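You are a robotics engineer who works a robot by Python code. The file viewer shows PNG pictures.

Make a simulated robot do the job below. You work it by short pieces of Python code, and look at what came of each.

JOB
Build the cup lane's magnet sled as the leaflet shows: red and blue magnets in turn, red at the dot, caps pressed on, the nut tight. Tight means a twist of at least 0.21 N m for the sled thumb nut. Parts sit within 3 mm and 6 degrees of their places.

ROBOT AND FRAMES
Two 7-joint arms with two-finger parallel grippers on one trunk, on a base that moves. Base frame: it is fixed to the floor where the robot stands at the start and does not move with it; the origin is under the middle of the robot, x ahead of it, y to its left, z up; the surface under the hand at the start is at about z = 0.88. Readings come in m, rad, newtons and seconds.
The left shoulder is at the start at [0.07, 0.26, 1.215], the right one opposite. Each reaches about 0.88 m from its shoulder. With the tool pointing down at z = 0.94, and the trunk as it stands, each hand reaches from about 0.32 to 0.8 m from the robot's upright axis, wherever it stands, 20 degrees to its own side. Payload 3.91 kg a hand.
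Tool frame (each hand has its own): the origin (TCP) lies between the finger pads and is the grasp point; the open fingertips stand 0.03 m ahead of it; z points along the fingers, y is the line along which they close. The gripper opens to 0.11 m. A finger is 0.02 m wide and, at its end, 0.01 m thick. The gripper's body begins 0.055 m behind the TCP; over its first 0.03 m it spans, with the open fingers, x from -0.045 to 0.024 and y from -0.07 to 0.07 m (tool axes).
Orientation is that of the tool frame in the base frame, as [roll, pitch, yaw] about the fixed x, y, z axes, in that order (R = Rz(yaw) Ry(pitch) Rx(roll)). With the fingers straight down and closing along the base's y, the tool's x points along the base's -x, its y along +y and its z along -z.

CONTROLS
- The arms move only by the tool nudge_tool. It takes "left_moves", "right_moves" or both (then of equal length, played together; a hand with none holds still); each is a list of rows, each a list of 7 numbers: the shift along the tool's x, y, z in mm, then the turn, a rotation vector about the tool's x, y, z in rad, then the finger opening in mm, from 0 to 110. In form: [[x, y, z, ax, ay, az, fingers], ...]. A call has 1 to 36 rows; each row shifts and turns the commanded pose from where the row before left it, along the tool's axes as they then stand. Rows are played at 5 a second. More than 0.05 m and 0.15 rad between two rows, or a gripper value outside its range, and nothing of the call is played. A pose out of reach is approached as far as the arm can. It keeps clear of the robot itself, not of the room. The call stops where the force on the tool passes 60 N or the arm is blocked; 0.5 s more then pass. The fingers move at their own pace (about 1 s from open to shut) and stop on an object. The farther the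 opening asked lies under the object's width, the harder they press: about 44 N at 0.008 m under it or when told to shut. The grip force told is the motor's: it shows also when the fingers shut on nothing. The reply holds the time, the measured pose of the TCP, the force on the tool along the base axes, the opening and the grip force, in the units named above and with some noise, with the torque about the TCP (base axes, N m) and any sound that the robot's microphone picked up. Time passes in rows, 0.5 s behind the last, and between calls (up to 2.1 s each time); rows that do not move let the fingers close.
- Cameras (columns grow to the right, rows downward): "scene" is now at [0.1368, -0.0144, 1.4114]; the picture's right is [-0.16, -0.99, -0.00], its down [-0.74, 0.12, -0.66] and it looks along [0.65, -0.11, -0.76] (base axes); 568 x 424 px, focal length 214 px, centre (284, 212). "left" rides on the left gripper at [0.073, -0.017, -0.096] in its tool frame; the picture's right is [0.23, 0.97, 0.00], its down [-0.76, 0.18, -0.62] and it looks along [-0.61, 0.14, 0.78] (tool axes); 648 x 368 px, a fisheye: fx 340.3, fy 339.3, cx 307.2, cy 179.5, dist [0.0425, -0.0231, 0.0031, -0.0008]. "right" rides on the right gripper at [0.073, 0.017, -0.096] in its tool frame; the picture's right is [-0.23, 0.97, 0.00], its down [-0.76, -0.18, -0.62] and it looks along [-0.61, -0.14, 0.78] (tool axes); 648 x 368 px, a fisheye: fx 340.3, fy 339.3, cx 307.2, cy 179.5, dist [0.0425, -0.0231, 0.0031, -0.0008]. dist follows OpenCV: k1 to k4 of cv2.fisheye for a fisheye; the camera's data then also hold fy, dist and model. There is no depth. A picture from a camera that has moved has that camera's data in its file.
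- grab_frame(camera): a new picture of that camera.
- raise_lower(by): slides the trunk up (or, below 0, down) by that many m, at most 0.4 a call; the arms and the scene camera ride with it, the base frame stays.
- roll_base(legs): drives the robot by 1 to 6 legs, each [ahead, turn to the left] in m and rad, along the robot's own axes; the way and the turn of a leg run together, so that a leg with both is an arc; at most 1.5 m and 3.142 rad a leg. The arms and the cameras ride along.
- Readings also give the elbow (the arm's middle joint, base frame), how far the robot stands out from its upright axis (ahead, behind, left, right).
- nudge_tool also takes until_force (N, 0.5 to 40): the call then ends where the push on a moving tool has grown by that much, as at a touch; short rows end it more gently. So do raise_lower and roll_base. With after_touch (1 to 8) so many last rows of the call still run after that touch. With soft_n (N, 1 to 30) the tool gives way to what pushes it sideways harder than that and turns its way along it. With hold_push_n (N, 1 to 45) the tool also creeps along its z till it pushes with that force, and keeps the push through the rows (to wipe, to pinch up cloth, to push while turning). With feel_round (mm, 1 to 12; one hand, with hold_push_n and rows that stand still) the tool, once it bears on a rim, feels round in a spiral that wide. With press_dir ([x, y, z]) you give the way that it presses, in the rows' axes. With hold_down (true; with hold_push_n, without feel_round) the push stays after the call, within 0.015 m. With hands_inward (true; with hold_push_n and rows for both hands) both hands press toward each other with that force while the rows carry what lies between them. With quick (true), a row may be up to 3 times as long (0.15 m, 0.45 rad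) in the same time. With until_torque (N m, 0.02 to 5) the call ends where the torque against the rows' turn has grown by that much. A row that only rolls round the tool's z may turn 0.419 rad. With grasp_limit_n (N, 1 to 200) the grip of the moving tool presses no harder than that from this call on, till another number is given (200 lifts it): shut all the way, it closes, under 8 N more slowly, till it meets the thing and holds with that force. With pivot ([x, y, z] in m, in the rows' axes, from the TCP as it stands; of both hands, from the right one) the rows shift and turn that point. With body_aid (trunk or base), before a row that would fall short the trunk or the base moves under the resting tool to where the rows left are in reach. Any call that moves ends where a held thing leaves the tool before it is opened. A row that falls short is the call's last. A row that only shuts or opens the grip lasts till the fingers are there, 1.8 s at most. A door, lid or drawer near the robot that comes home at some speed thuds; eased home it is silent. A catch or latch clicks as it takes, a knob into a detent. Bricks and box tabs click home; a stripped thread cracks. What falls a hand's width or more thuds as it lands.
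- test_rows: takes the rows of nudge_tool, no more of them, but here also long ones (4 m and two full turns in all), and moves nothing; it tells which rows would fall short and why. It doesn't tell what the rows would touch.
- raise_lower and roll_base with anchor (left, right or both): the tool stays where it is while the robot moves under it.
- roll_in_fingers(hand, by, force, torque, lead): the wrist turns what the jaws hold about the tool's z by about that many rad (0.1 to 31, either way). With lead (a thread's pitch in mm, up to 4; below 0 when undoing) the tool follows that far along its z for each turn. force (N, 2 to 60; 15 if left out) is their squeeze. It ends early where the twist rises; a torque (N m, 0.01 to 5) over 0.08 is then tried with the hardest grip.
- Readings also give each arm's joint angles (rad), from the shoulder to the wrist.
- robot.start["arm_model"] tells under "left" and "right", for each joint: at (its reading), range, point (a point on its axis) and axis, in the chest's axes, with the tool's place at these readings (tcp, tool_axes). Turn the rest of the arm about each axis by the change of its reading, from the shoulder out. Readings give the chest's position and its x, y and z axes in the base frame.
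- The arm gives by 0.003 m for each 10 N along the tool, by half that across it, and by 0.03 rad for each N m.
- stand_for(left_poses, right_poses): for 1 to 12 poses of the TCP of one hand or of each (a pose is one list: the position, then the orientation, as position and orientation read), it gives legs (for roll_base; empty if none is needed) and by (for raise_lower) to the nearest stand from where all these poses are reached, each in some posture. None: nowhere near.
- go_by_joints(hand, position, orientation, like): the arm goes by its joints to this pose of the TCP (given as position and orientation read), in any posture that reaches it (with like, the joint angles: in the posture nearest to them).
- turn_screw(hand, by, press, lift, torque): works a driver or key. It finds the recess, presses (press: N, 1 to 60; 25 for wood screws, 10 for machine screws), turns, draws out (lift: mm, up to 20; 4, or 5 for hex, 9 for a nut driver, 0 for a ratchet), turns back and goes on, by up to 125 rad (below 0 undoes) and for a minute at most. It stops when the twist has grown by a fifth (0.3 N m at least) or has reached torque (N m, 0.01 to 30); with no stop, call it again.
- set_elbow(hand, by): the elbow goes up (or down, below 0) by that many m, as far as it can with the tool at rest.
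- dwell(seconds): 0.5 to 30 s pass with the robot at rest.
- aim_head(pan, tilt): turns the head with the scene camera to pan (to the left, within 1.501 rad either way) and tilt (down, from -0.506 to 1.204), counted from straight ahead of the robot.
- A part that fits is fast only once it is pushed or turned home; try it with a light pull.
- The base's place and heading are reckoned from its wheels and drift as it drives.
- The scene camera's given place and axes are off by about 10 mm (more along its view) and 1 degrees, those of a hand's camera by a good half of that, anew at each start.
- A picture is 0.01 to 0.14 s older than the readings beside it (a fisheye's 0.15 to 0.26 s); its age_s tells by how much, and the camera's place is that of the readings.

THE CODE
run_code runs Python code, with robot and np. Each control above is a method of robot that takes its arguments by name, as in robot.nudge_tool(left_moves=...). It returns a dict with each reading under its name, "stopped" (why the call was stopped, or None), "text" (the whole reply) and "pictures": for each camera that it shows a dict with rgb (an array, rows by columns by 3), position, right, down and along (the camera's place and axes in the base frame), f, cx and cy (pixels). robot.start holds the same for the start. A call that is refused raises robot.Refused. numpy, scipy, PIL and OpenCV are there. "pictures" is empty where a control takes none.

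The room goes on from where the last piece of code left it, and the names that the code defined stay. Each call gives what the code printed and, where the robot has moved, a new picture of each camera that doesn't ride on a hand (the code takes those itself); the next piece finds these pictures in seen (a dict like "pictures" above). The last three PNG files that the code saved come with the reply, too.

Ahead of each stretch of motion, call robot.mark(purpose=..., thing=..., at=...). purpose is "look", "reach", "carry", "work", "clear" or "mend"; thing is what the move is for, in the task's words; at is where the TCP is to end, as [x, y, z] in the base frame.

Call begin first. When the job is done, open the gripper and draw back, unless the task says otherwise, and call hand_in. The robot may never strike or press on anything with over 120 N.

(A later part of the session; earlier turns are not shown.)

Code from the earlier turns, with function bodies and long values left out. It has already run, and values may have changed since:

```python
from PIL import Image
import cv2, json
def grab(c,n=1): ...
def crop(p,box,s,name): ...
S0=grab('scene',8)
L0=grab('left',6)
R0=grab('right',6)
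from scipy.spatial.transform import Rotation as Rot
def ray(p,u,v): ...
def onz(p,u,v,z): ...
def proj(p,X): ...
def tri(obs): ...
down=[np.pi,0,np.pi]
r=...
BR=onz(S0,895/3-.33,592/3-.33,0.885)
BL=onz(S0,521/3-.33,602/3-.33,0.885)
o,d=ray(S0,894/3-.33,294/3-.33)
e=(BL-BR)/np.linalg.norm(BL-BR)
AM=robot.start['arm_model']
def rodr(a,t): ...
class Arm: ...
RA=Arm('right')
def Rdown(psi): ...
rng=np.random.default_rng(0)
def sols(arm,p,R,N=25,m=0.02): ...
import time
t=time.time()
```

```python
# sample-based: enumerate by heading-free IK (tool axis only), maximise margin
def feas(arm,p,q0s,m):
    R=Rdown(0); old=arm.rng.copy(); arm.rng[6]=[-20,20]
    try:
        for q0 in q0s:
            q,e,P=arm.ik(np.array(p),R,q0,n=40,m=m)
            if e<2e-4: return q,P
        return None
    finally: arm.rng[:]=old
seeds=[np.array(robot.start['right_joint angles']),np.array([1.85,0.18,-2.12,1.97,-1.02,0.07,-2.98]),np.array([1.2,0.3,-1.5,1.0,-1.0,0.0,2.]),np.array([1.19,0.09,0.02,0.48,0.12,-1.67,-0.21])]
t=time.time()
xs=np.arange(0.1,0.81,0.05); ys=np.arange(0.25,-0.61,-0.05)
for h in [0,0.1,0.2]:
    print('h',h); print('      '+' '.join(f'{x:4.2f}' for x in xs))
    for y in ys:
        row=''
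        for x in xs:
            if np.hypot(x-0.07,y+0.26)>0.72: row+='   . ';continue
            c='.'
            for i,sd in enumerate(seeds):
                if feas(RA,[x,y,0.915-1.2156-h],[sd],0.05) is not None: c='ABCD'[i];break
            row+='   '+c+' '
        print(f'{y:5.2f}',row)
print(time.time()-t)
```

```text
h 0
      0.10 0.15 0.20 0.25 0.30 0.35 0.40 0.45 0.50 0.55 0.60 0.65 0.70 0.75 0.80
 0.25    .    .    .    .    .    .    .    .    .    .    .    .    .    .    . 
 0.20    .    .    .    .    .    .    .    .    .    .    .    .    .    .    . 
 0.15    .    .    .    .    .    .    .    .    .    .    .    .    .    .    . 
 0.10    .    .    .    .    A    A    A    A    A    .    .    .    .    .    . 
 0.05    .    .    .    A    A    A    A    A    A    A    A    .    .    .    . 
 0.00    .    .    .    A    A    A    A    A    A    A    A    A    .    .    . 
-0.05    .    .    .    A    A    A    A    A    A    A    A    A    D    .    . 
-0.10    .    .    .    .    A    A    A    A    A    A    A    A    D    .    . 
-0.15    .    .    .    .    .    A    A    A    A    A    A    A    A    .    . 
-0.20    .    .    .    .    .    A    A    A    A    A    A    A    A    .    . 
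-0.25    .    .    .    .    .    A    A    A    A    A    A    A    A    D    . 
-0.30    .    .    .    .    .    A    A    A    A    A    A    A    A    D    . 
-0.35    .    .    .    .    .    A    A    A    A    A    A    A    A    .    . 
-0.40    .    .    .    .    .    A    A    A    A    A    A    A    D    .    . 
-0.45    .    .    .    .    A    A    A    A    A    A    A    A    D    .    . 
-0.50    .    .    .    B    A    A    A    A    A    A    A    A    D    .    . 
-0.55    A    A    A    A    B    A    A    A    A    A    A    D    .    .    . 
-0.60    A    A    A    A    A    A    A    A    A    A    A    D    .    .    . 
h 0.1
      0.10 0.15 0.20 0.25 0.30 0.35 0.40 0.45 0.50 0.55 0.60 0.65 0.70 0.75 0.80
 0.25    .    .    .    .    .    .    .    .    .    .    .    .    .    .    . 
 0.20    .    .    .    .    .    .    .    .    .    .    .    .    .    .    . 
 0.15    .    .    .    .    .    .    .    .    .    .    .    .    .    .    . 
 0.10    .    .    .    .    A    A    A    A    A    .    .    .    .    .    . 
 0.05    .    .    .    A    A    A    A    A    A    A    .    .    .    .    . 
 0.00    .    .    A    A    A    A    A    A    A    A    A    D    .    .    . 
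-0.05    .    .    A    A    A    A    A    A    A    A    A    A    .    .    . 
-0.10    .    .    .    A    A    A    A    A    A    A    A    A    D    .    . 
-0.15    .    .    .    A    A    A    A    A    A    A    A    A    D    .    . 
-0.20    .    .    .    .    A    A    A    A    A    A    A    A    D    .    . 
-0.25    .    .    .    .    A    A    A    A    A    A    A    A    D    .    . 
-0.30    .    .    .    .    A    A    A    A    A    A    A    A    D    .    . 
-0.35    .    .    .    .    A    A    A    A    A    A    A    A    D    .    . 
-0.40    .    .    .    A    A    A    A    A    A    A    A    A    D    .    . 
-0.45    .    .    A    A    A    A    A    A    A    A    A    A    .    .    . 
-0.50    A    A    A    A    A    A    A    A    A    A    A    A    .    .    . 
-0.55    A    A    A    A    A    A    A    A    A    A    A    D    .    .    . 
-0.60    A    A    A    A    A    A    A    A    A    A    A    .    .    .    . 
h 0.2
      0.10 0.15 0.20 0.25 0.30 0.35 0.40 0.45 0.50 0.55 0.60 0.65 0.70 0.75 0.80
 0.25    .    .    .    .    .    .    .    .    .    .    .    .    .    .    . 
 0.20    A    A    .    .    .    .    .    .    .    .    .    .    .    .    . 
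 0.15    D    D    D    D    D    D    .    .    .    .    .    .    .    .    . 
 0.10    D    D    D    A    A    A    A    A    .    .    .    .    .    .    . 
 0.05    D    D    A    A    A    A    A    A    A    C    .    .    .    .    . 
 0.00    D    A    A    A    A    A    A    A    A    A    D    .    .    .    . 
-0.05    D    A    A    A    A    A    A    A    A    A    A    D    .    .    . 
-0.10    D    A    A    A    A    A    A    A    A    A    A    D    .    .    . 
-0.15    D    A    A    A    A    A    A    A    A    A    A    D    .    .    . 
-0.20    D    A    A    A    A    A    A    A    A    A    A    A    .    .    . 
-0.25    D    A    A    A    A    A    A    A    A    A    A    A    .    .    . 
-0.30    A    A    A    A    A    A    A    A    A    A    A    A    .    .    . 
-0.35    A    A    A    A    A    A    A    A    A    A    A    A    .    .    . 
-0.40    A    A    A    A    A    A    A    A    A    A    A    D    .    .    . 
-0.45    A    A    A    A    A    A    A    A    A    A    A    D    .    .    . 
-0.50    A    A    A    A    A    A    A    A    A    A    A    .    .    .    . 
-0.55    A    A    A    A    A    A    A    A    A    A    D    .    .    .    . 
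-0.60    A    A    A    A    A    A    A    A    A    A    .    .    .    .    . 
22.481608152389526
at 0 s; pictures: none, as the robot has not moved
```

```python
T={'nut':(0.92,-0.31),'red1':(0.865,-0.286),'red2':(0.865,-0.333),'hid':(0.9,-0.2),'blue1':(0.79,-0.333),'sp1':(0.78,-0.22),'red3':(0.477,-0.328),'disc':(0.49,-0.19),'wh2':(0.48,-0.07),'wh4':(0.375,-0.077),'wh3':(0.385,-0.297),'sp4':(0.39,-0.16),'cap2':(0.395,-0.207),'pinNL':(0.43,0.22),'pinFL':(0.5,0.22),'pinNR':(0.43,0.09),'sp3':(0.577,0.136)}
def Rz(t): return rodr(np.array([0,0,1.]),t)
def study(bx,by,th,h,z=0.915,N=10):
    B=np.array([bx,by,1.2156+h]);Q=Rz(th)
    old=RA.rng.copy(); RA.rng[6]=[-20,20]
    for k,(x,y) in T.items():
        p=Q.T@(np.array([x,y,z])-B); out=[]
        for i in range(N):
            q0=np.array([1.8,0.4,-1.9,1.6,-1.0,0.2,2.5])+rng.normal(size=7)*np.array([.5,.5,.6,.4,.4,.4,.1])
            q,e,P=RA.ik(p,Rdown(-th),q0,n=40,m=0.03)
            if e<2e-4: out.append((q,Q@P[3]+B))
        out.sort(key=lambda a:a[1][2])
        if out: print(f'{k:6s}',len(out),out[0][0].round(1),out[0][1].round(2),'|',out[-1][0].round(1),out[-1][1].round(2))
        else: print(k,'none')
    RA.rng[:]=old
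for h in [0.08,0.2]:
    print('h',h); study(0.12,0.0,0.6,h)
```

```text
h 0.08
nut    10 [ 1.3  0.9 -1.9  0.3 -1.3  0.4  1.7] [ 0.69 -0.25  1.23] | [ 1.6  1.  -2.5  0.8 -0.8  0.6  2.2] [ 0.69 -0.29  1.28]
red1   10 [ 1.3  1.2 -1.6  1.1 -1.3  0.1  2.1] [ 0.65 -0.36  1.25] | [ 1.8  1.1 -2.5  1.2 -0.9  0.3  2.4] [ 0.67 -0.34  1.31]
red2   10 [ 1.2  1.2 -1.4  1.  -1.3  0.   1.9] [ 0.64 -0.38  1.24] | [ 1.8  1.2 -2.5  1.1 -0.9  0.4  2.3] [ 0.66 -0.36  1.31]
hid    10 [ 1.3  0.9 -1.6  0.8 -1.3  0.   2.1] [ 0.69 -0.28  1.24] | [ 1.7  0.9 -2.5  1.1 -0.8  0.5  2.5] [ 0.69 -0.26  1.31]
blue1  10 [ 0.9  1.4 -1.2  1.4 -1.3 -0.1  2.2] [ 0.59 -0.44  1.25] | [ 1.9  1.4 -2.5  1.5 -1.   0.1  2.3] [ 0.61 -0.42  1.31]
sp1    10 [ 0.9  1.2 -1.1  1.6 -1.4 -0.2  2.5] [ 0.63 -0.39  1.22] | [ 1.9  1.2 -2.5  1.7 -0.9  0.1  2.7] [ 0.66 -0.36  1.33]
red3 none
disc none
wh2 none
wh4 none
wh3 none
sp4 none
cap2 none
pinNL  10 [ 1.4 -0.  -1.8  1.8 -1.4 -0.2  4. ] [0.6  0.07 1.22] | [ 1.7 -0.2 -2.2  1.9 -0.9 -0.   4.2] [0.57 0.11 1.34]
pinFL  10 [ 1.4  0.1 -1.7  1.7 -1.4 -0.2  3.8] [0.63 0.03 1.22] | [ 1.7 -0.  -2.2  1.8 -0.9 -0.   4. ] [0.61 0.07 1.32]
pinNR  10 [ 1.4  0.2 -1.9  2.3 -1.4 -0.4  4.3] [0.65 0.01 1.22] | [ 1.8 -0.2 -2.5  2.3 -0.6 -0.4  4.3] [0.57 0.1  1.37]
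sp3    10 [ 1.4  0.4 -1.7  1.8 -1.4 -0.2  3.6] [ 0.68 -0.07  1.22] | [ 1.8  0.2 -2.3  1.9 -0.8 -0.1  3.8] [ 0.66 -0.01  1.34]
h 0.2
nut    10 [ 1.1  0.7 -2.5  0.2 -0.4  0.9  2.5] [ 0.66 -0.23  1.25] | [ 1.1  0.7 -2.5  0.2 -0.4  0.9  2.5] [ 0.66 -0.24  1.25]
red1   10 [ 1.   1.  -1.5  0.7 -1.1  0.1  1.9] [ 0.66 -0.31  1.29] | [ 1.4  0.9 -2.5  0.9 -0.5  0.4  2.5] [ 0.68 -0.29  1.34]
red2   10 [ 0.9  1.  -1.4  0.5 -1.1  0.1  1.7] [ 0.65 -0.31  1.28] | [ 1.3  1.  -2.5  0.9 -0.5  0.5  2.4] [ 0.67 -0.31  1.34]
hid    10 [ 1.1  0.6 -1.8  0.3 -1.1  0.4  1.9] [ 0.68 -0.18  1.27] | [ 1.3  0.7 -2.5  0.8 -0.5  0.6  2.6] [ 0.69 -0.21  1.32]
blue1  10 [ 0.9  1.3 -1.6  1.2 -0.9  0.   2.1] [ 0.62 -0.4   1.33] | [ 1.5  1.2 -2.5  1.3 -0.5  0.2  2.4] [ 0.65 -0.37  1.37]
sp1    10 [ 1.   1.1 -1.6  1.4 -1.  -0.1  2.4] [ 0.64 -0.36  1.31] | [ 1.5  1.  -2.5  1.4 -0.6  0.1  2.7] [ 0.68 -0.31  1.38]
red3   10 [ 0.3  1.5 -1.7  2.2 -0.2 -0.6  2.3] [ 0.55 -0.48  1.37] | [ 1.1  1.5 -2.5  2.2 -0.1 -0.6  2.3] [ 0.56 -0.47  1.37]
disc   10 [ 0.8  1.2 -1.8  2.3 -0.9 -0.8  3. ] [ 0.61 -0.39  1.28] | [ 1.2  1.  -2.5  2.3 -0.5 -0.8  3. ] [ 0.66 -0.32  1.32]
wh2    10 [ 0.9  0.7 -1.9  2.2 -1.3 -0.8  3.6] [ 0.65 -0.23  1.23] | [ 1.3  0.5 -2.5  2.2 -0.7 -0.8  3.6] [ 0.69 -0.13  1.31]
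wh4    10 [ 1.   0.3 -2.2  2.4 -1.4 -1.   4.4] [ 0.62 -0.09  1.19] | [ 1.1  0.1 -2.5  2.4 -1.1 -1.   4.3] [ 0.62 -0.02  1.23]
wh3    9 [ 0.7  1.3 -2.5  2.3  0.5 -0.9  2. ] [ 0.57 -0.44  1.3 ] | [-0.   1.4 -1.7  2.3  0.2 -0.9  2. ] [ 0.53 -0.48  1.31]
sp4    10 [ 0.6  0.8 -1.8  2.4 -1.4 -1.1  3.8] [ 0.6  -0.29  1.18] | [ 1.   0.6 -2.5  2.4 -0.7 -1.2  3.6] [ 0.66 -0.2   1.23]
cap2   10 [ 0.2  1.1 -1.4  2.4 -0.9 -1.1  2.9] [ 0.54 -0.42  1.23] | [ 0.9  1.  -2.5  2.4 -0.1 -1.1  2.7] [ 0.63 -0.33  1.26]
pinNL  10 [ 1.2 -0.  -1.9  1.5 -1.3 -0.4  3.7] [0.58 0.05 1.25] | [ 1.4 -0.2 -2.3  1.6 -0.9 -0.2  4. ] [0.57 0.11 1.34]
pinFL  10 [ 1.   0.1 -1.5  1.4 -1.4 -0.5  3.4] [0.59 0.01 1.22] | [ 1.5 -0.2 -2.5  1.5 -0.6 -0.   3.9] [0.58 0.11 1.37]
pinNR  10 [ 1.   0.2 -1.8  2.  -1.4 -0.6  3.9] [ 0.62 -0.05  1.21] | [ 1.4 -0.  -2.5  2.  -0.8 -0.5  4.1] [0.61 0.06 1.34]
sp3    10 [ 1.1  0.4 -1.6  1.5 -1.3 -0.5  3.3] [ 0.65 -0.08  1.24] | [ 1.4  0.2 -2.3  1.6 -0.8 -0.2  3.6] [ 0.66 -0.01  1.35]
at 0 s; pictures: none, as the robot has not moved
```

```python
from scipy.ndimage import uniform_filter1d
ST={k:v for k,v in robot.start.items() if k not in('pictures','text','arm_model')}
def upd(r):
    for k,v in r.items():
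        if k not in('pictures','text'): ST[k]=v
    return r
def pose(h): return np.array(ST[h+'_position']),Rot.from_euler('xyz',ST[h+'_orientation']).as_matrix()
RD0=Rdown(0)
def Rof(psi,pit=0,rol=0): return Rot.from_euler('xyz',[rol,pit,psi]).as_matrix()@RD0
def angs(R,ref=0):
    rol,pit,psi=Rot.from_matrix(R@RD0.T).as_euler('xyz'); psi=ref+(psi-ref+np.pi)%(2*np.pi)-np.pi
    return psi,pit,rol
GRIP={'left':110.,'right':110.}; PSI={'left':0.,'right':0.}
def plan(h,wps,n=None,sm=2.5,start=None):
    """wps: dicts p, psi, pit, rol, g, v (m per row)"""
    p0,R0_=start if start is not None else pose(h)
    cur=np.r_[p0,angs(R0_,PSI[h]),GRIP[h]]; K=[cur];ts=[0]
    for w in wps:
        nx=cur.copy()
        if 'p' in w: nx[:3]=w['p']
        if 'psi' in w: nx[3]=w['psi']
        nx[4]=w.get('pit',0);nx[5]=w.get('rol',0)
        if 'g' in w: nx[6]=w['g']
        dt=max(np.linalg.norm(nx[:3]-cur[:3])/w.get('v',0.04),np.linalg.norm(nx[3:6]-cur[3:6])/w.get('w',0.135),w.get('t',0.01))
        K.append(nx);ts.append(ts[-1]+dt);cur=nx
    K=np.array(K);Tt=ts[-1]+sm
    N=n or int(np.ceil(Tt))
    tt=np.arange(-sm*2,ts[-1]+sm*2,0.01); D=np.stack([np.interp(tt,ts,K[:,i]) for i in range(7)],1)
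    if sm>0: D=uniform_filter1d(D,int(sm*100)|1,axis=0,mode='nearest')
    tq=np.linspace(-sm/2,ts[-1]+sm/2,N+1)[1:]
    Sx=np.stack([np.interp(tq,tt,D[:,i]) for i in range(7)],1); Sx[-1]=K[-1]
    rows=[];pp,Rp=p0,R0_
    for s in Sx:
        Rn=Rof(*s[3:6]); rows.append([*(Rp.T@(s[:3]-pp)*1000),*Rot.from_matrix(Rp.T@Rn).as_rotvec(),float(np.clip(s[6],0,110))]); pp,Rp=s[:3],Rn
    return [[float(x) for x in r] for r in rows],Sx
def brief(r,h='right'):
    p,R=pose(h)
    print(f"[{ST['clock']}] {h} p",p,'ang',np.round(angs(R,PSI[h]),4),'F',ST[h+'_force'],'T',ST[h+'_ft_torque'],'w',ST[h+'_grip_width'],'gf',ST[h+'_finger_force'],'elb',ST[h+'_elbow'],'q',ST[h+'_joint angles'],'stopped',r.get('stopped'))
lw=[dict(p=[0.38,0.33,1.17],psi=-0.75,pit=-0.62)]
rw=[dict(p=[0.665,-0.315,1.11],psi=0.0,g=60)]
lr,ls=plan('left',lw); rr,rs=plan('right',rw,n=len(lr))
print(len(lr),Rof(-0.75,-0.62)[:,2]); print(robot.test_rows(left_moves=lr,right_moves=rr)['text'])
```

```text
10 [ 0.4251 -0.3961 -0.8139]
left hand would fall short: row 5, 6, 7, 8, 9, 10 (row 5: joint 4, 5, 7 at its end (1 is at the shoulder); short by 0.031 m and 0.14 rad; another posture of the arm reaches the last pose; with body_aid the robot looks for a place from which the rows are in reach)
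at 0 s; pictures: scene
```

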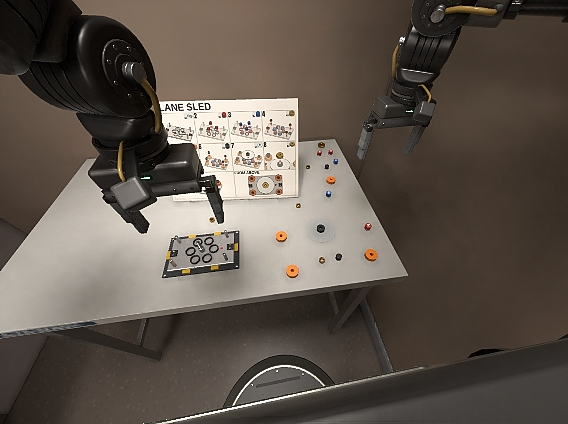

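```python
for p,psi,pit in [([0.48,0.36,1.17],-0.75,-0.62),([0.50,0.38,1.17],-0.9,-0.6),([0.46,0.40,1.15],-0.9,-0.5),([0.48,0.36,1.15],-0.7,-0.5),([0.50,0.34,1.17],-0.8,-0.6)]:
    lr,ls=plan('left',[dict(p=p,psi=psi,pit=pit)])
    print(p,psi,pit,len(lr),robot.test_rows(left_moves=lr)['text'])
```

```text
[0.48, 0.36, 1.17] -0.75 -0.62 10 left hand would fall short: row 4, 5, 6, 7, 8, 9, 10 (row 4: joint 5, 7 at its end (1 is at the shoulder); short by 0.039 m and 0.14 rad; another posture of the arm reaches the last pose; with body_aid the robot looks for a place from which the rows are in reach)
[0.5, 0.38, 1.17] -0.9 -0.6 11 left hand would fall short: row 3, 4, 5, 6, 7, 8, 9, 10, 11 (row 3: joint 7 at its end (1 is at the shoulder); short by 0.005 m and 0.017 rad; another posture of the arm reaches the last pose; with body_aid the robot looks for a place from which the rows are in reach)
[0.46, 0.4, 1.15] -0.9 -0.5 11 left hand would fall short: row 4, 5, 6, 7, 8, 9, 10 (row 4: joint 5, 7 at its end (1 is at the shoulder); short by 0.039 m and 0.122 rad; another posture of the arm reaches the last pose; with body_aid the robot looks for a place from which the rows are in reach)
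[0.48, 0.36, 1.15] -0.7 -0.5 10 left hand would fall short: row 4, 5, 6, 7, 8, 9, 10 (row 4: joint 5, 7 at its end (1 is at the shoulder); short by 0.039 m and 0.122 rad; another posture of the arm reaches the last pose; with body_aid the robot looks for a place from which the rows are in reach)
[0.5, 0.34, 1.17] -0.8 -0.6 10 left hand would fall short: row 3, 4, 5, 6, 7, 8, 9, 10 (row 3: joint 7 at its end (1 is at the shoulder); short by 0.007 m and 0.035 rad; another posture of the arm reaches the last pose; with body_aid the robot looks for a place from which the rows are in reach)
at 0 s; pictures: scene
```

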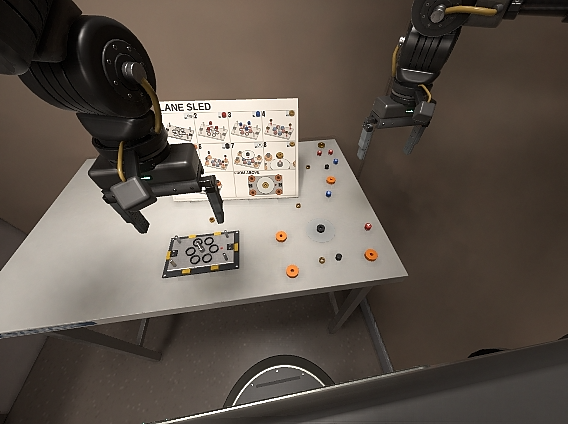

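```python
def camtool(p,h):
    t,R=np.array(robot.start[h+'_position']),Rot.from_euler('xyz',robot.start[h+'_orientation']).as_matrix()
    return R.T@(p['position']-t),R.T@np.stack([p['right'],p['down'],p['along']],1)
CT={'left':camtool(L0,'left'),'right':camtool(R0,'right')}
def vcam(h,t,R):
    p=dict(L0 if h=='left' else R0); c,M=CT[h]; p['position']=t+R@c; M=R@M; p['right'],p['down'],p['along']=M.T; return p
LF=np.array([[0.63,-0.149,0.885],[0.68,0.27,0.885],[0.78,-0.165,1.16],[0.83,0.255,1.16]])
for p,psi,pit,rol in [([0.47,0.26,1.15],0.1,-0.7,-0.4),([0.47,0.24,1.15],0.0,-0.7,-0.45),([0.46,0.24,1.13],0.1,-0.75,-0.55),([0.48,0.25,1.13],0.0,-0.75,-0.5),([0.47,0.22,1.15],0.0,-0.7,-0.3)]:
    lr,ls=plan('left',[dict(p=p,psi=psi,pit=pit,rol=rol)])
    print(p,psi,pit,rol,len(lr),Rof(psi,pit,rol)[:,2],robot.test_rows(left_moves=lr)['text']); print(proj(vcam('left',np.array(p),Rof(psi,pit,rol)),LF).round().tolist())
```

```text
[0.47, 0.26, 1.15] 0.1 -0.7 -0.4 9 [ 0.6293 -0.3282 -0.7045] left hand would fall short: row 7, 8, 9 (row 7: joint 4, 5, 7 at its end (1 is at the shoulder); short by 0.018 m and 0.07 rad; another posture of the arm reaches the last pose; with body_aid the robot looks for a place from which the rows are in reach)
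[[131.0, -78.0], [406.0, 27.0], [63.0, 112.0], [295.0, 238.0]]
[0.47, 0.24, 1.15] 0.0 -0.7 -0.45 9 [ 0.5801 -0.435  -0.6887] left hand would fall short: row 6, 7, 8, 9 (row 6: joint 4, 7 at its end (1 is at the shoulder); short by 0.011 m and 0.052 rad; another posture of the arm reaches the last pose; with body_aid the robot looks for a place from which the rows are in reach)
[[173.0, -57.0], [450.0, 46.0], [108.0, 129.0], [339.0, 259.0]]
[0.46, 0.24, 1.13] 0.1 -0.75 -0.55 10 [ 0.6304 -0.4621 -0.6238] left hand would fall short: row 7, 8, 9, 10 (row 7: joint 4, 7 at its end (1 is at the shoulder); short by 0.02 m and 0.122 rad; another posture of the arm reaches the last pose; with body_aid the robot looks for a place from which the rows are in reach)
[[182.0, -71.0], [456.0, 55.0], [112.0, 112.0], [330.0, 255.0]]
[0.48, 0.25, 1.13] 0.0 -0.75 -0.5 10 [ 0.5982 -0.4794 -0.6421] left hand would fall short: row 7, 8, 9, 10 (row 7: joint 4, 5, 7 at its end (1 is at the shoulder); short by 0.027 m and 0.122 rad; another posture of the arm reaches the last pose; with body_aid the robot looks for a place from which the rows are in reach)
[[173.0, -62.0], [457.0, 42.0], [113.0, 124.0], [338.0, 261.0]]
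[0.47, 0.22, 1.15] 0.0 -0.7 -0.3 9 [ 0.6154 -0.2955 -0.7307] left hand would fall short: row 8, 9 (row 8: joint 4, 5, 7 at its end (1 is at the shoulder); short by 0.012 m and 0.07 rad; another posture of the arm reaches the last pose; with body_aid the robot looks for a place from which the rows are in reach)
[[134.0, -57.0], [426.0, 35.0], [78.0, 143.0], [330.0, 253.0]]
at 0 s; pictures: scene
```

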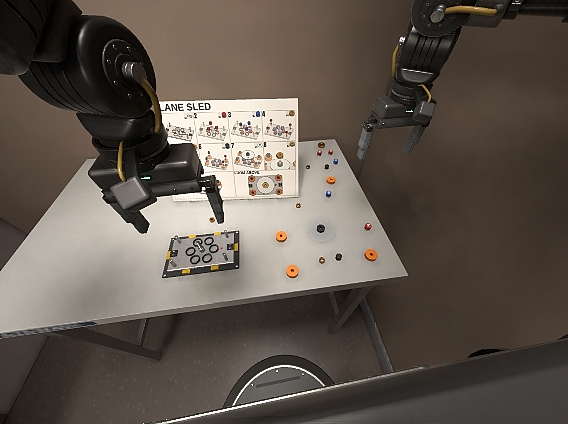

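```python
for p,psi,pit,rol in [([0.52,0.22,1.15],0.1,-0.55,-0.35),([0.53,0.22,1.15],0.0,-0.55,-0.3),([0.54,0.24,1.15],0.15,-0.55,-0.45),([0.52,0.2,1.15],0.0,-0.55,-0.25),([0.5,0.2,1.15],0.1,-0.55,-0.35)]:
    lr,ls=plan('left',[dict(p=p,psi=psi,pit=pit,rol=rol)])
    print(p,psi,pit,rol,len(lr),Rof(psi,pit,rol)[:,2],robot.test_rows(left_moves=lr)['text'][:150]); print(proj(vcam('left',np.array(p),Rof(psi,pit,rol)),LF).round().tolist())
```

```text
[0.52, 0.22, 1.15] 0.1 -0.55 -0.35 8 [ 0.5228 -0.2922 -0.8008] left hand would fall short: row 5, 6, 7 (row 5: joint 7 at its end (1 is at the shoulder); short by 0.004 m and 0.017 rad; another posture of the arm 
[[127.0, -76.0], [423.0, 48.0], [34.0, 132.0], [301.0, 281.0]]
[0.53, 0.22, 1.15] 0.0 -0.55 -0.3 8 [ 0.4993 -0.2955 -0.8144] left hand would fall short: row 5, 6, 7, 8 (row 5: joint 7 at its end (1 is at the shoulder); short by 0.03 m and 0.087 rad; another posture of the ar
[[121.0, -60.0], [427.0, 40.0], [42.0, 152.0], [320.0, 287.0]]
[0.54, 0.24, 1.15] 0.15 -0.55 -0.45 8 [ 0.5304 -0.3597 -0.7677] left hand would fall short: row 5, 6, 7, 8 (row 5: joint 7 at its end (1 is at the shoulder); short by 0.025 m and 0.087 rad; another posture of the a
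[[142.0, -100.0], [433.0, 37.0], [34.0, 100.0], [288.0, 271.0]]
[0.52, 0.2, 1.15] 0.0 -0.55 -0.25 7 [ 0.5064 -0.2474 -0.826 ] left hand would fall short: row 5, 6, 7 (row 5: joint 7 at its end (1 is at the shoulder); short by 0.033 m and 0.105 rad; another posture of the arm 
[[117.0, -53.0], [428.0, 46.0], [42.0, 165.0], [329.0, 289.0]]
[0.5, 0.2, 1.15] 0.1 -0.55 -0.35 8 [ 0.5228 -0.2922 -0.8008] left hand would fall short: row 6, 7 (row 6: joint 7 at its end (1 is at the shoulder); short by 0.008 m and 0.035 rad; the last pose is in reach with
[[140.0, -63.0], [432.0, 66.0], [49.0, 143.0], [314.0, 288.0]]
at 0 s; pictures: scene
```

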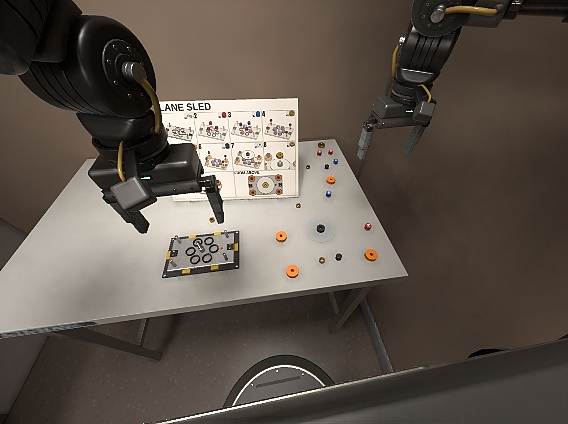

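```python
import itertools
LS=np.vstack([LF[:2]*0.7+LF[2:]*0.3,LF[:2]*0.1+LF[2:]*0.9])
res=[]
for x,y,psi,pit,rol in itertools.product([0.48,0.51],[0.2,0.25],[0.15,0.3],[-0.55,-0.7],[-0.35,-0.5]):
    p=[x,y,1.15]; lr,ls=plan('left',[dict(p=p,psi=psi,pit=pit,rol=rol)])
    tx=robot.test_rows(left_moves=lr)['text']
    if 'short' not in tx: print(p,psi,pit,rol,len(lr),tx[:50],proj(vcam('left',np.array(p),Rof(psi,pit,rol)),LS).round().tolist())
```

```text
[0.48, 0.2, 1.15] 0.15 -0.55 -0.35 8 every row is in reach [[102.0, -4.0], [383.0, 138.0], [50.0, 120.0], [311.0, 264.0]]
[0.48, 0.2, 1.15] 0.15 -0.7 -0.35 9 every row is in reach [[104.0, -28.0], [397.0, 103.0], [61.0, 99.0], [326.0, 229.0]]
[0.48, 0.2, 1.15] 0.3 -0.55 -0.35 8 every row is in reach [[79.0, -37.0], [354.0, 127.0], [15.0, 91.0], [276.0, 248.0]]
[0.48, 0.2, 1.15] 0.3 -0.55 -0.5 9 every row is in reach [[127.0, -40.0], [386.0, 141.0], [57.0, 77.0], [297.0, 255.0]]
[0.48, 0.2, 1.15] 0.3 -0.7 -0.35 9 every row is in reach [[76.0, -58.0], [367.0, 92.0], [24.0, 74.0], [292.0, 214.0]]
[0.48, 0.2, 1.15] 0.3 -0.7 -0.5 10 every row is in reach [[125.0, -61.0], [402.0, 106.0], [67.0, 62.0], [316.0, 222.0]]
[0.48, 0.25, 1.15] 0.3 -0.55 -0.35 8 every row is in reach [[56.0, -46.0], [320.0, 107.0], [-5.0, 77.0], [243.0, 231.0]]
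[0.48, 0.25, 1.15] 0.3 -0.7 -0.35 9 every row is in reach [[52.0, -65.0], [332.0, 73.0], [3.0, 63.0], [258.0, 198.0]]
[0.51, 0.2, 1.15] 0.3 -0.55 -0.35 8 every row is in reach [[74.0, -54.0], [365.0, 118.0], [5.0, 80.0], [281.0, 247.0]]
[0.51, 0.2, 1.15] 0.3 -0.55 -0.5 9 every row is in reach [[123.0, -57.0], [397.0, 132.0], [49.0, 66.0], [301.0, 254.0]]
[0.51, 0.2, 1.15] 0.3 -0.7 -0.35 9 every row is in reach [[70.0, -74.0], [378.0, 83.0], [13.0, 66.0], [296.0, 214.0]]
[0.51, 0.2, 1.15] 0.3 -0.7 -0.5 10 every row is in reach [[119.0, -76.0], [412.0, 98.0], [57.0, 53.0], [320.0, 222.0]]
[0.51, 0.25, 1.15] 0.3 -0.55 -0.35 8 every row is in reach [[51.0, -62.0], [328.0, 96.0], [-14.0, 66.0], [245.0, 229.0]]
[0.51, 0.25, 1.15] 0.3 -0.7 -0.35 9 every row is in reach [[45.0, -80.0], [340.0, 62.0], [-8.0, 54.0], [260.0, 197.0]]
at 0 s; pictures: scene
```

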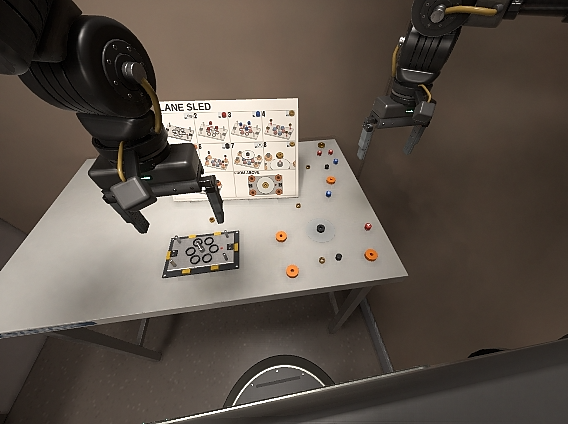

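```python
lr,ls=plan('left',[dict(p=[0.47,0.2,1.15],psi=0.25,pit=-0.6,rol=-0.48)]); rr,rs=plan('right',[dict(p=[0.665,-0.315,1.11],psi=0.0,g=60)],n=len(lr))
tx=robot.test_rows(left_moves=lr,right_moves=rr)['text']; print(tx)
if 'short' not in tx:
    robot.mark(purpose='look',thing='leaflet and the parts behind it',at=[0.665,-0.315,1.11])
    r=upd(robot.nudge_tool(left_moves=lr,right_moves=rr)); PSI['left']=0.25; GRIP['right']=60
    print(r['text']); print(r['pictures'].keys())
    L1=grab('left',6);R1=grab('right',6)
    im=Image.fromarray(L1['rgb']).crop((30,0,450,290)).rotate(180).resize((1680,1160),Image.BICUBIC); im.save('a.png')
    crop(R1,(0,0,648,368),2.5,'b.png')
```

```text
every row is in reach
clock: 2.6
left_position: [0.4686, 0.2004, 1.1504]
left_orientation: [-2.665, 0.598, -2.892]
left_force: [0.1, 1.7, -0.4]
left_ft_torque: [0.01, 0.01, 0.0]
left_grip_width: 0.1099
left_finger_force: 0.1
left_joint angles: [2.15, 0.831, -1.674, 2.489, -1.183, -0.204, -2.902]
left_elbow: [0.3073, 0.5219, 1.3637]
right_position: [0.6649, -0.3145, 1.1088]
right_orientation: [3.137, -0.005, -3.14]
right_force: [0.3, -0.9, 0.3]
right_ft_torque: [0.0, -0.01, 0.05]
right_grip_width: 0.064
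right_finger_force: 0.0
right_joint angles: [2.054, 0.232, -2.428, 0.876, -1.319, 0.826, 2.112]
right_elbow: [0.4101, -0.3293, 1.3694]
left joints allow a turn about the tool's z of: [0.0, -5.934]
right joints allow a turn about the tool's z of: [0.873, -5.236]
trunk travel left (down, up): [-0.725, 0.215]
robot x, y, heading: [-0.0018, -0.0002, -0.001]
stands out: [0.718, 0.284, 0.588, 0.408]
chest position: [0.0004, -0.0006, 1.2149]
chest axes: [[1.0, 0.0, -0.0002], [0.0, 1.0, -0.0001], [0.0002, 0.0001, 1.0]]
head pan, tilt: [-0.164, 0.855]
dict_keys([])
at 3 s; pictures: scene, a.png, b.png
```

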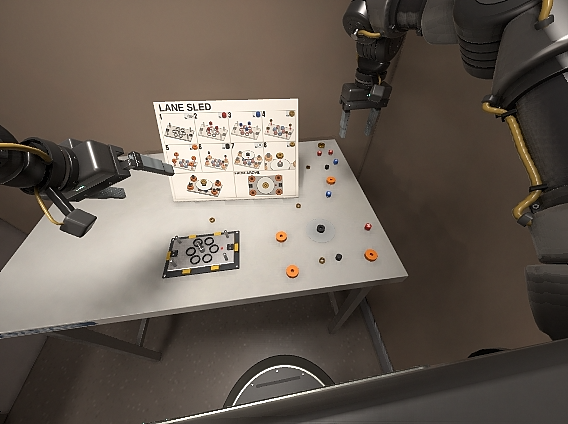

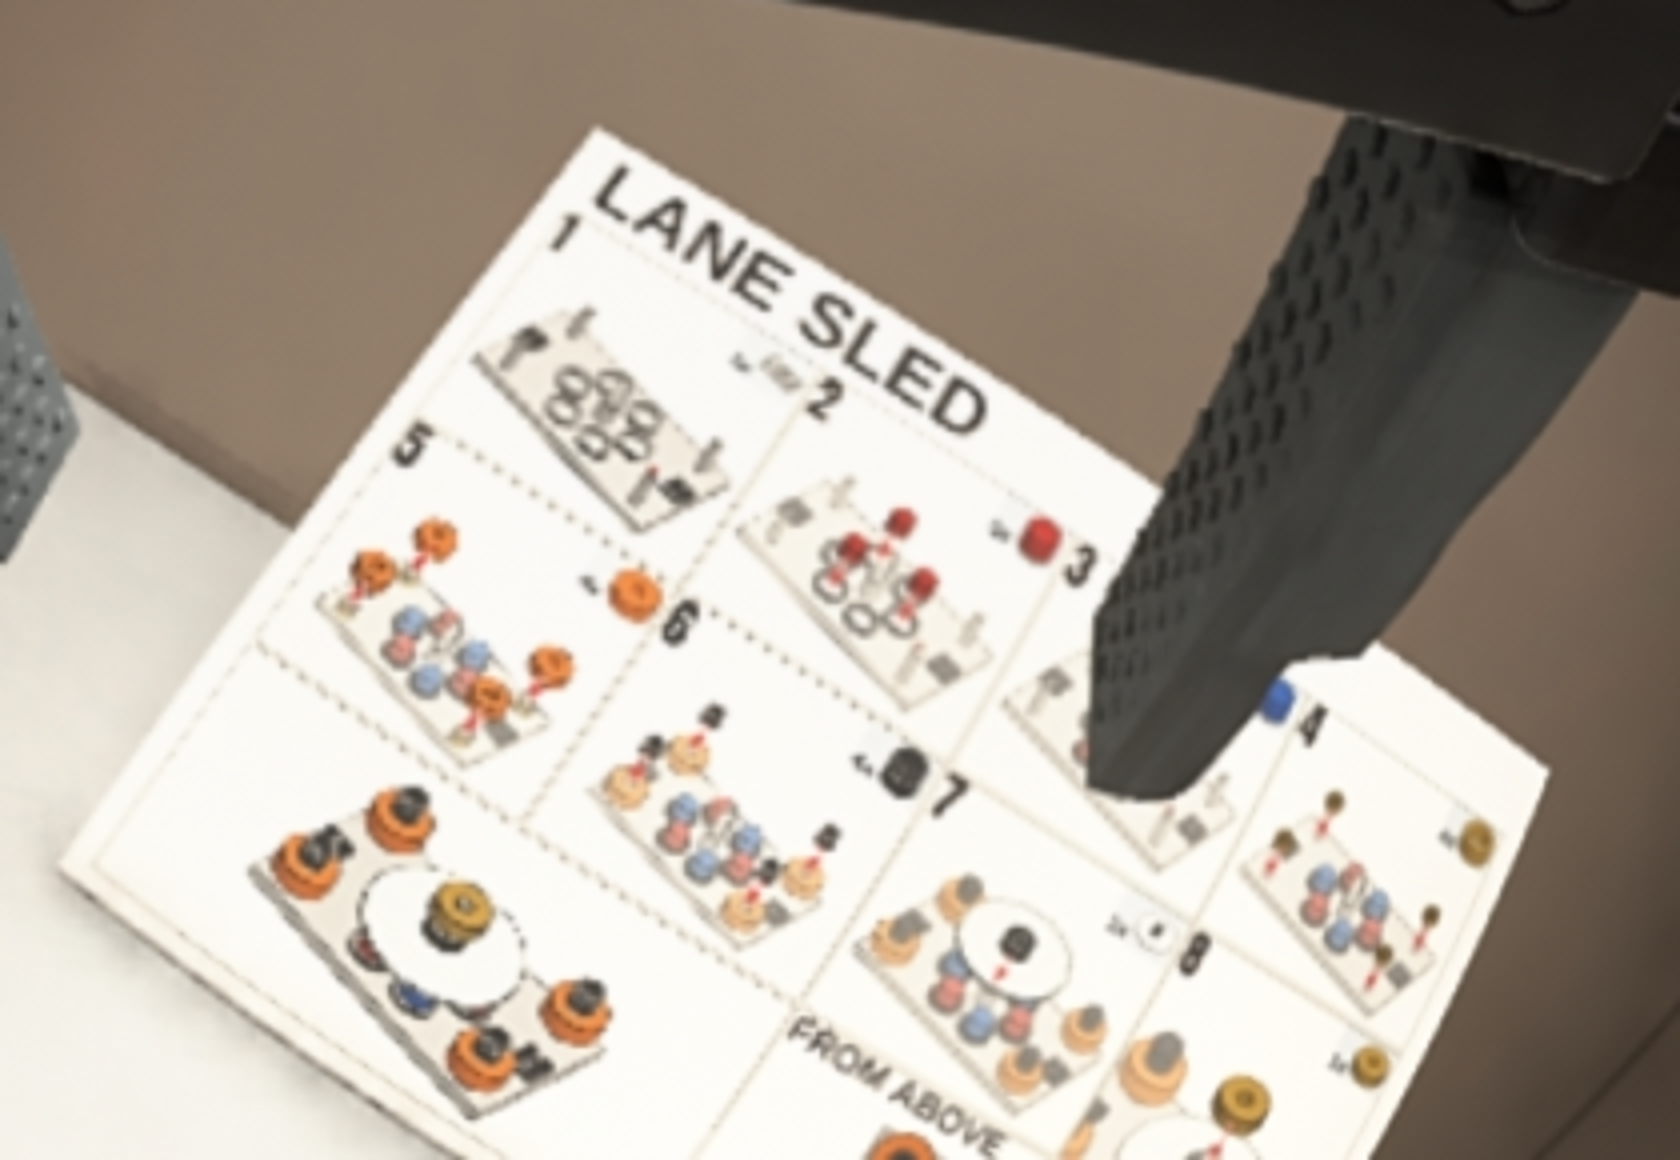

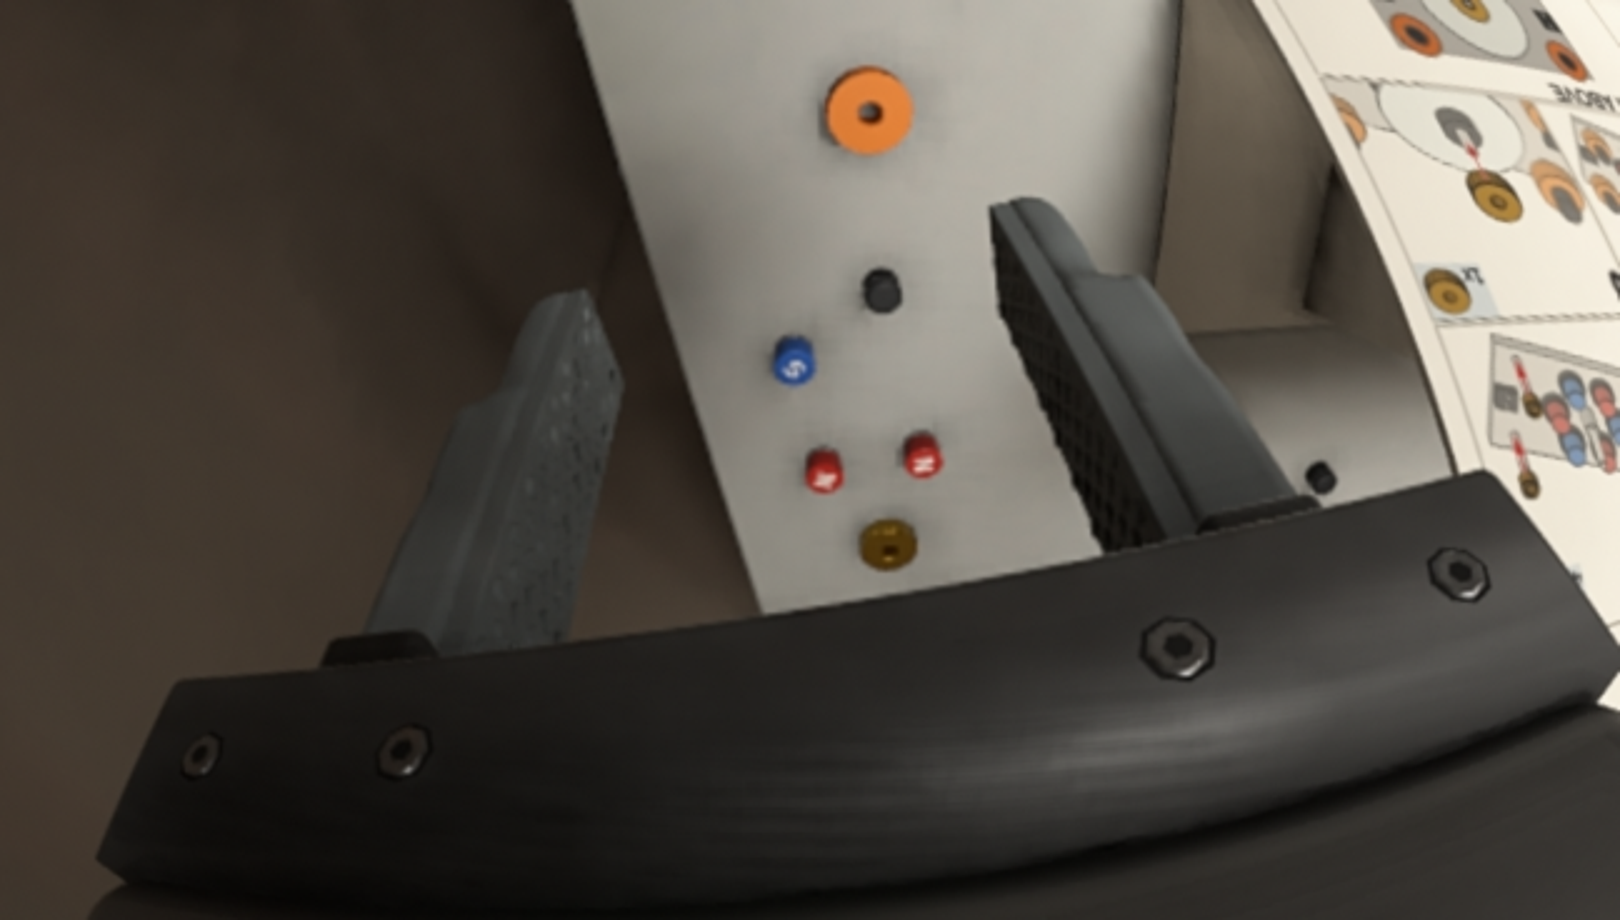

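```python
S1=grab('scene',6)
def h2(u,v,s): return ((u+.5)/s-.5,(v+.5)/s-.5)
for k,a,b in [('wh1',(771,283),(870,112)),('cap1',(769,385),(883,294)),('blue1',(709,426),(794,368))]:
    print(k,tri([(R0,*h2(*a,2)),(R1,*h2(*b,2.5))]))
for k,(u,v,z) in {'cap3':(1322,480,.897),'nut':(889,549,.895),'red1':(925,465,.9),'red2':(825,479,.9),'cap1':(883,294,.897),'stand':(1160,270,.88),'stand2':(1185,332,.88),'stand3':(1330,325,.88),'edge':(765,612,.88),'edge0':(572,0,.88),'hidbound':(1455,472,.89),'hid2':(1100,550,.89)}.items(): print(k,onz(R1,*h2(u,v,2.5),z))
def l1(u,v): return (30+420-(u+.5)/4-.5, 290-(v+.5)/4-.5)
print('TL',tri([(L1,*l1(597,127)),(S1,152.5,100.5)])); print('TR',tri([(L1,*l1(1549,770)),(S1,297.6,97.8)])); print('BL',tri([(L1,*l1(60,865)),(S1,173.3,200.3)]))
crop(R1,(420,100,600,220),7,'a.png'); crop(L1,(0,0,648,368),2.5,'b.png'); crop(S1,(60,80,420,300),4,'c.png')
```

```text
wh1 (array([ 0.6862, -0.2791,  0.893 ]), [np.float64(1.0191187412994764e-05), np.float64(1.0191187413042882e-05)])
cap1 (array([ 0.7652, -0.287 ,  0.8906]), [np.float64(5.105470994521297e-05), np.float64(5.105470994522957e-05)])
blue1 (array([ 0.7933, -0.3306,  0.8899]), [np.float64(0.0005614614917999821), np.float64(0.0005614614918000445)])
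cap3 [ 0.9211 -0.0594  0.897 ]
nut [ 0.9103 -0.3057  0.895 ]
red1 [ 0.8538 -0.2813  0.9   ]
red2 [ 0.8513 -0.3288  0.9   ]
cap1 [ 0.7617 -0.2872  0.897 ]
stand [ 0.7834 -0.1603  0.88  ]
stand2 [ 0.8193 -0.1462  0.88  ]
stand3 [ 0.8302 -0.0623  0.88  ]
edge [ 0.9606 -0.3836  0.88  ]
edge0 [ 0.6198 -0.3767  0.88  ]
hidbound [0.9494 0.0532 0.89  ]
hid2 [ 0.9468 -0.1903  0.89  ]
TL (array([0.8565, 0.2591, 1.1476]), [np.float64(0.003893980072921771), np.float64(0.003893980072921828)])
TR (array([ 0.7742, -0.1629,  1.1551]), [np.float64(0.0076853187006384735), np.float64(0.007685318700638573)])
BL (array([0.6861, 0.2718, 0.8876]), [np.float64(0.009386999852685101), np.float64(0.009386999852685042)])
at 3 s; pictures: a.png, b.png, c.png
```

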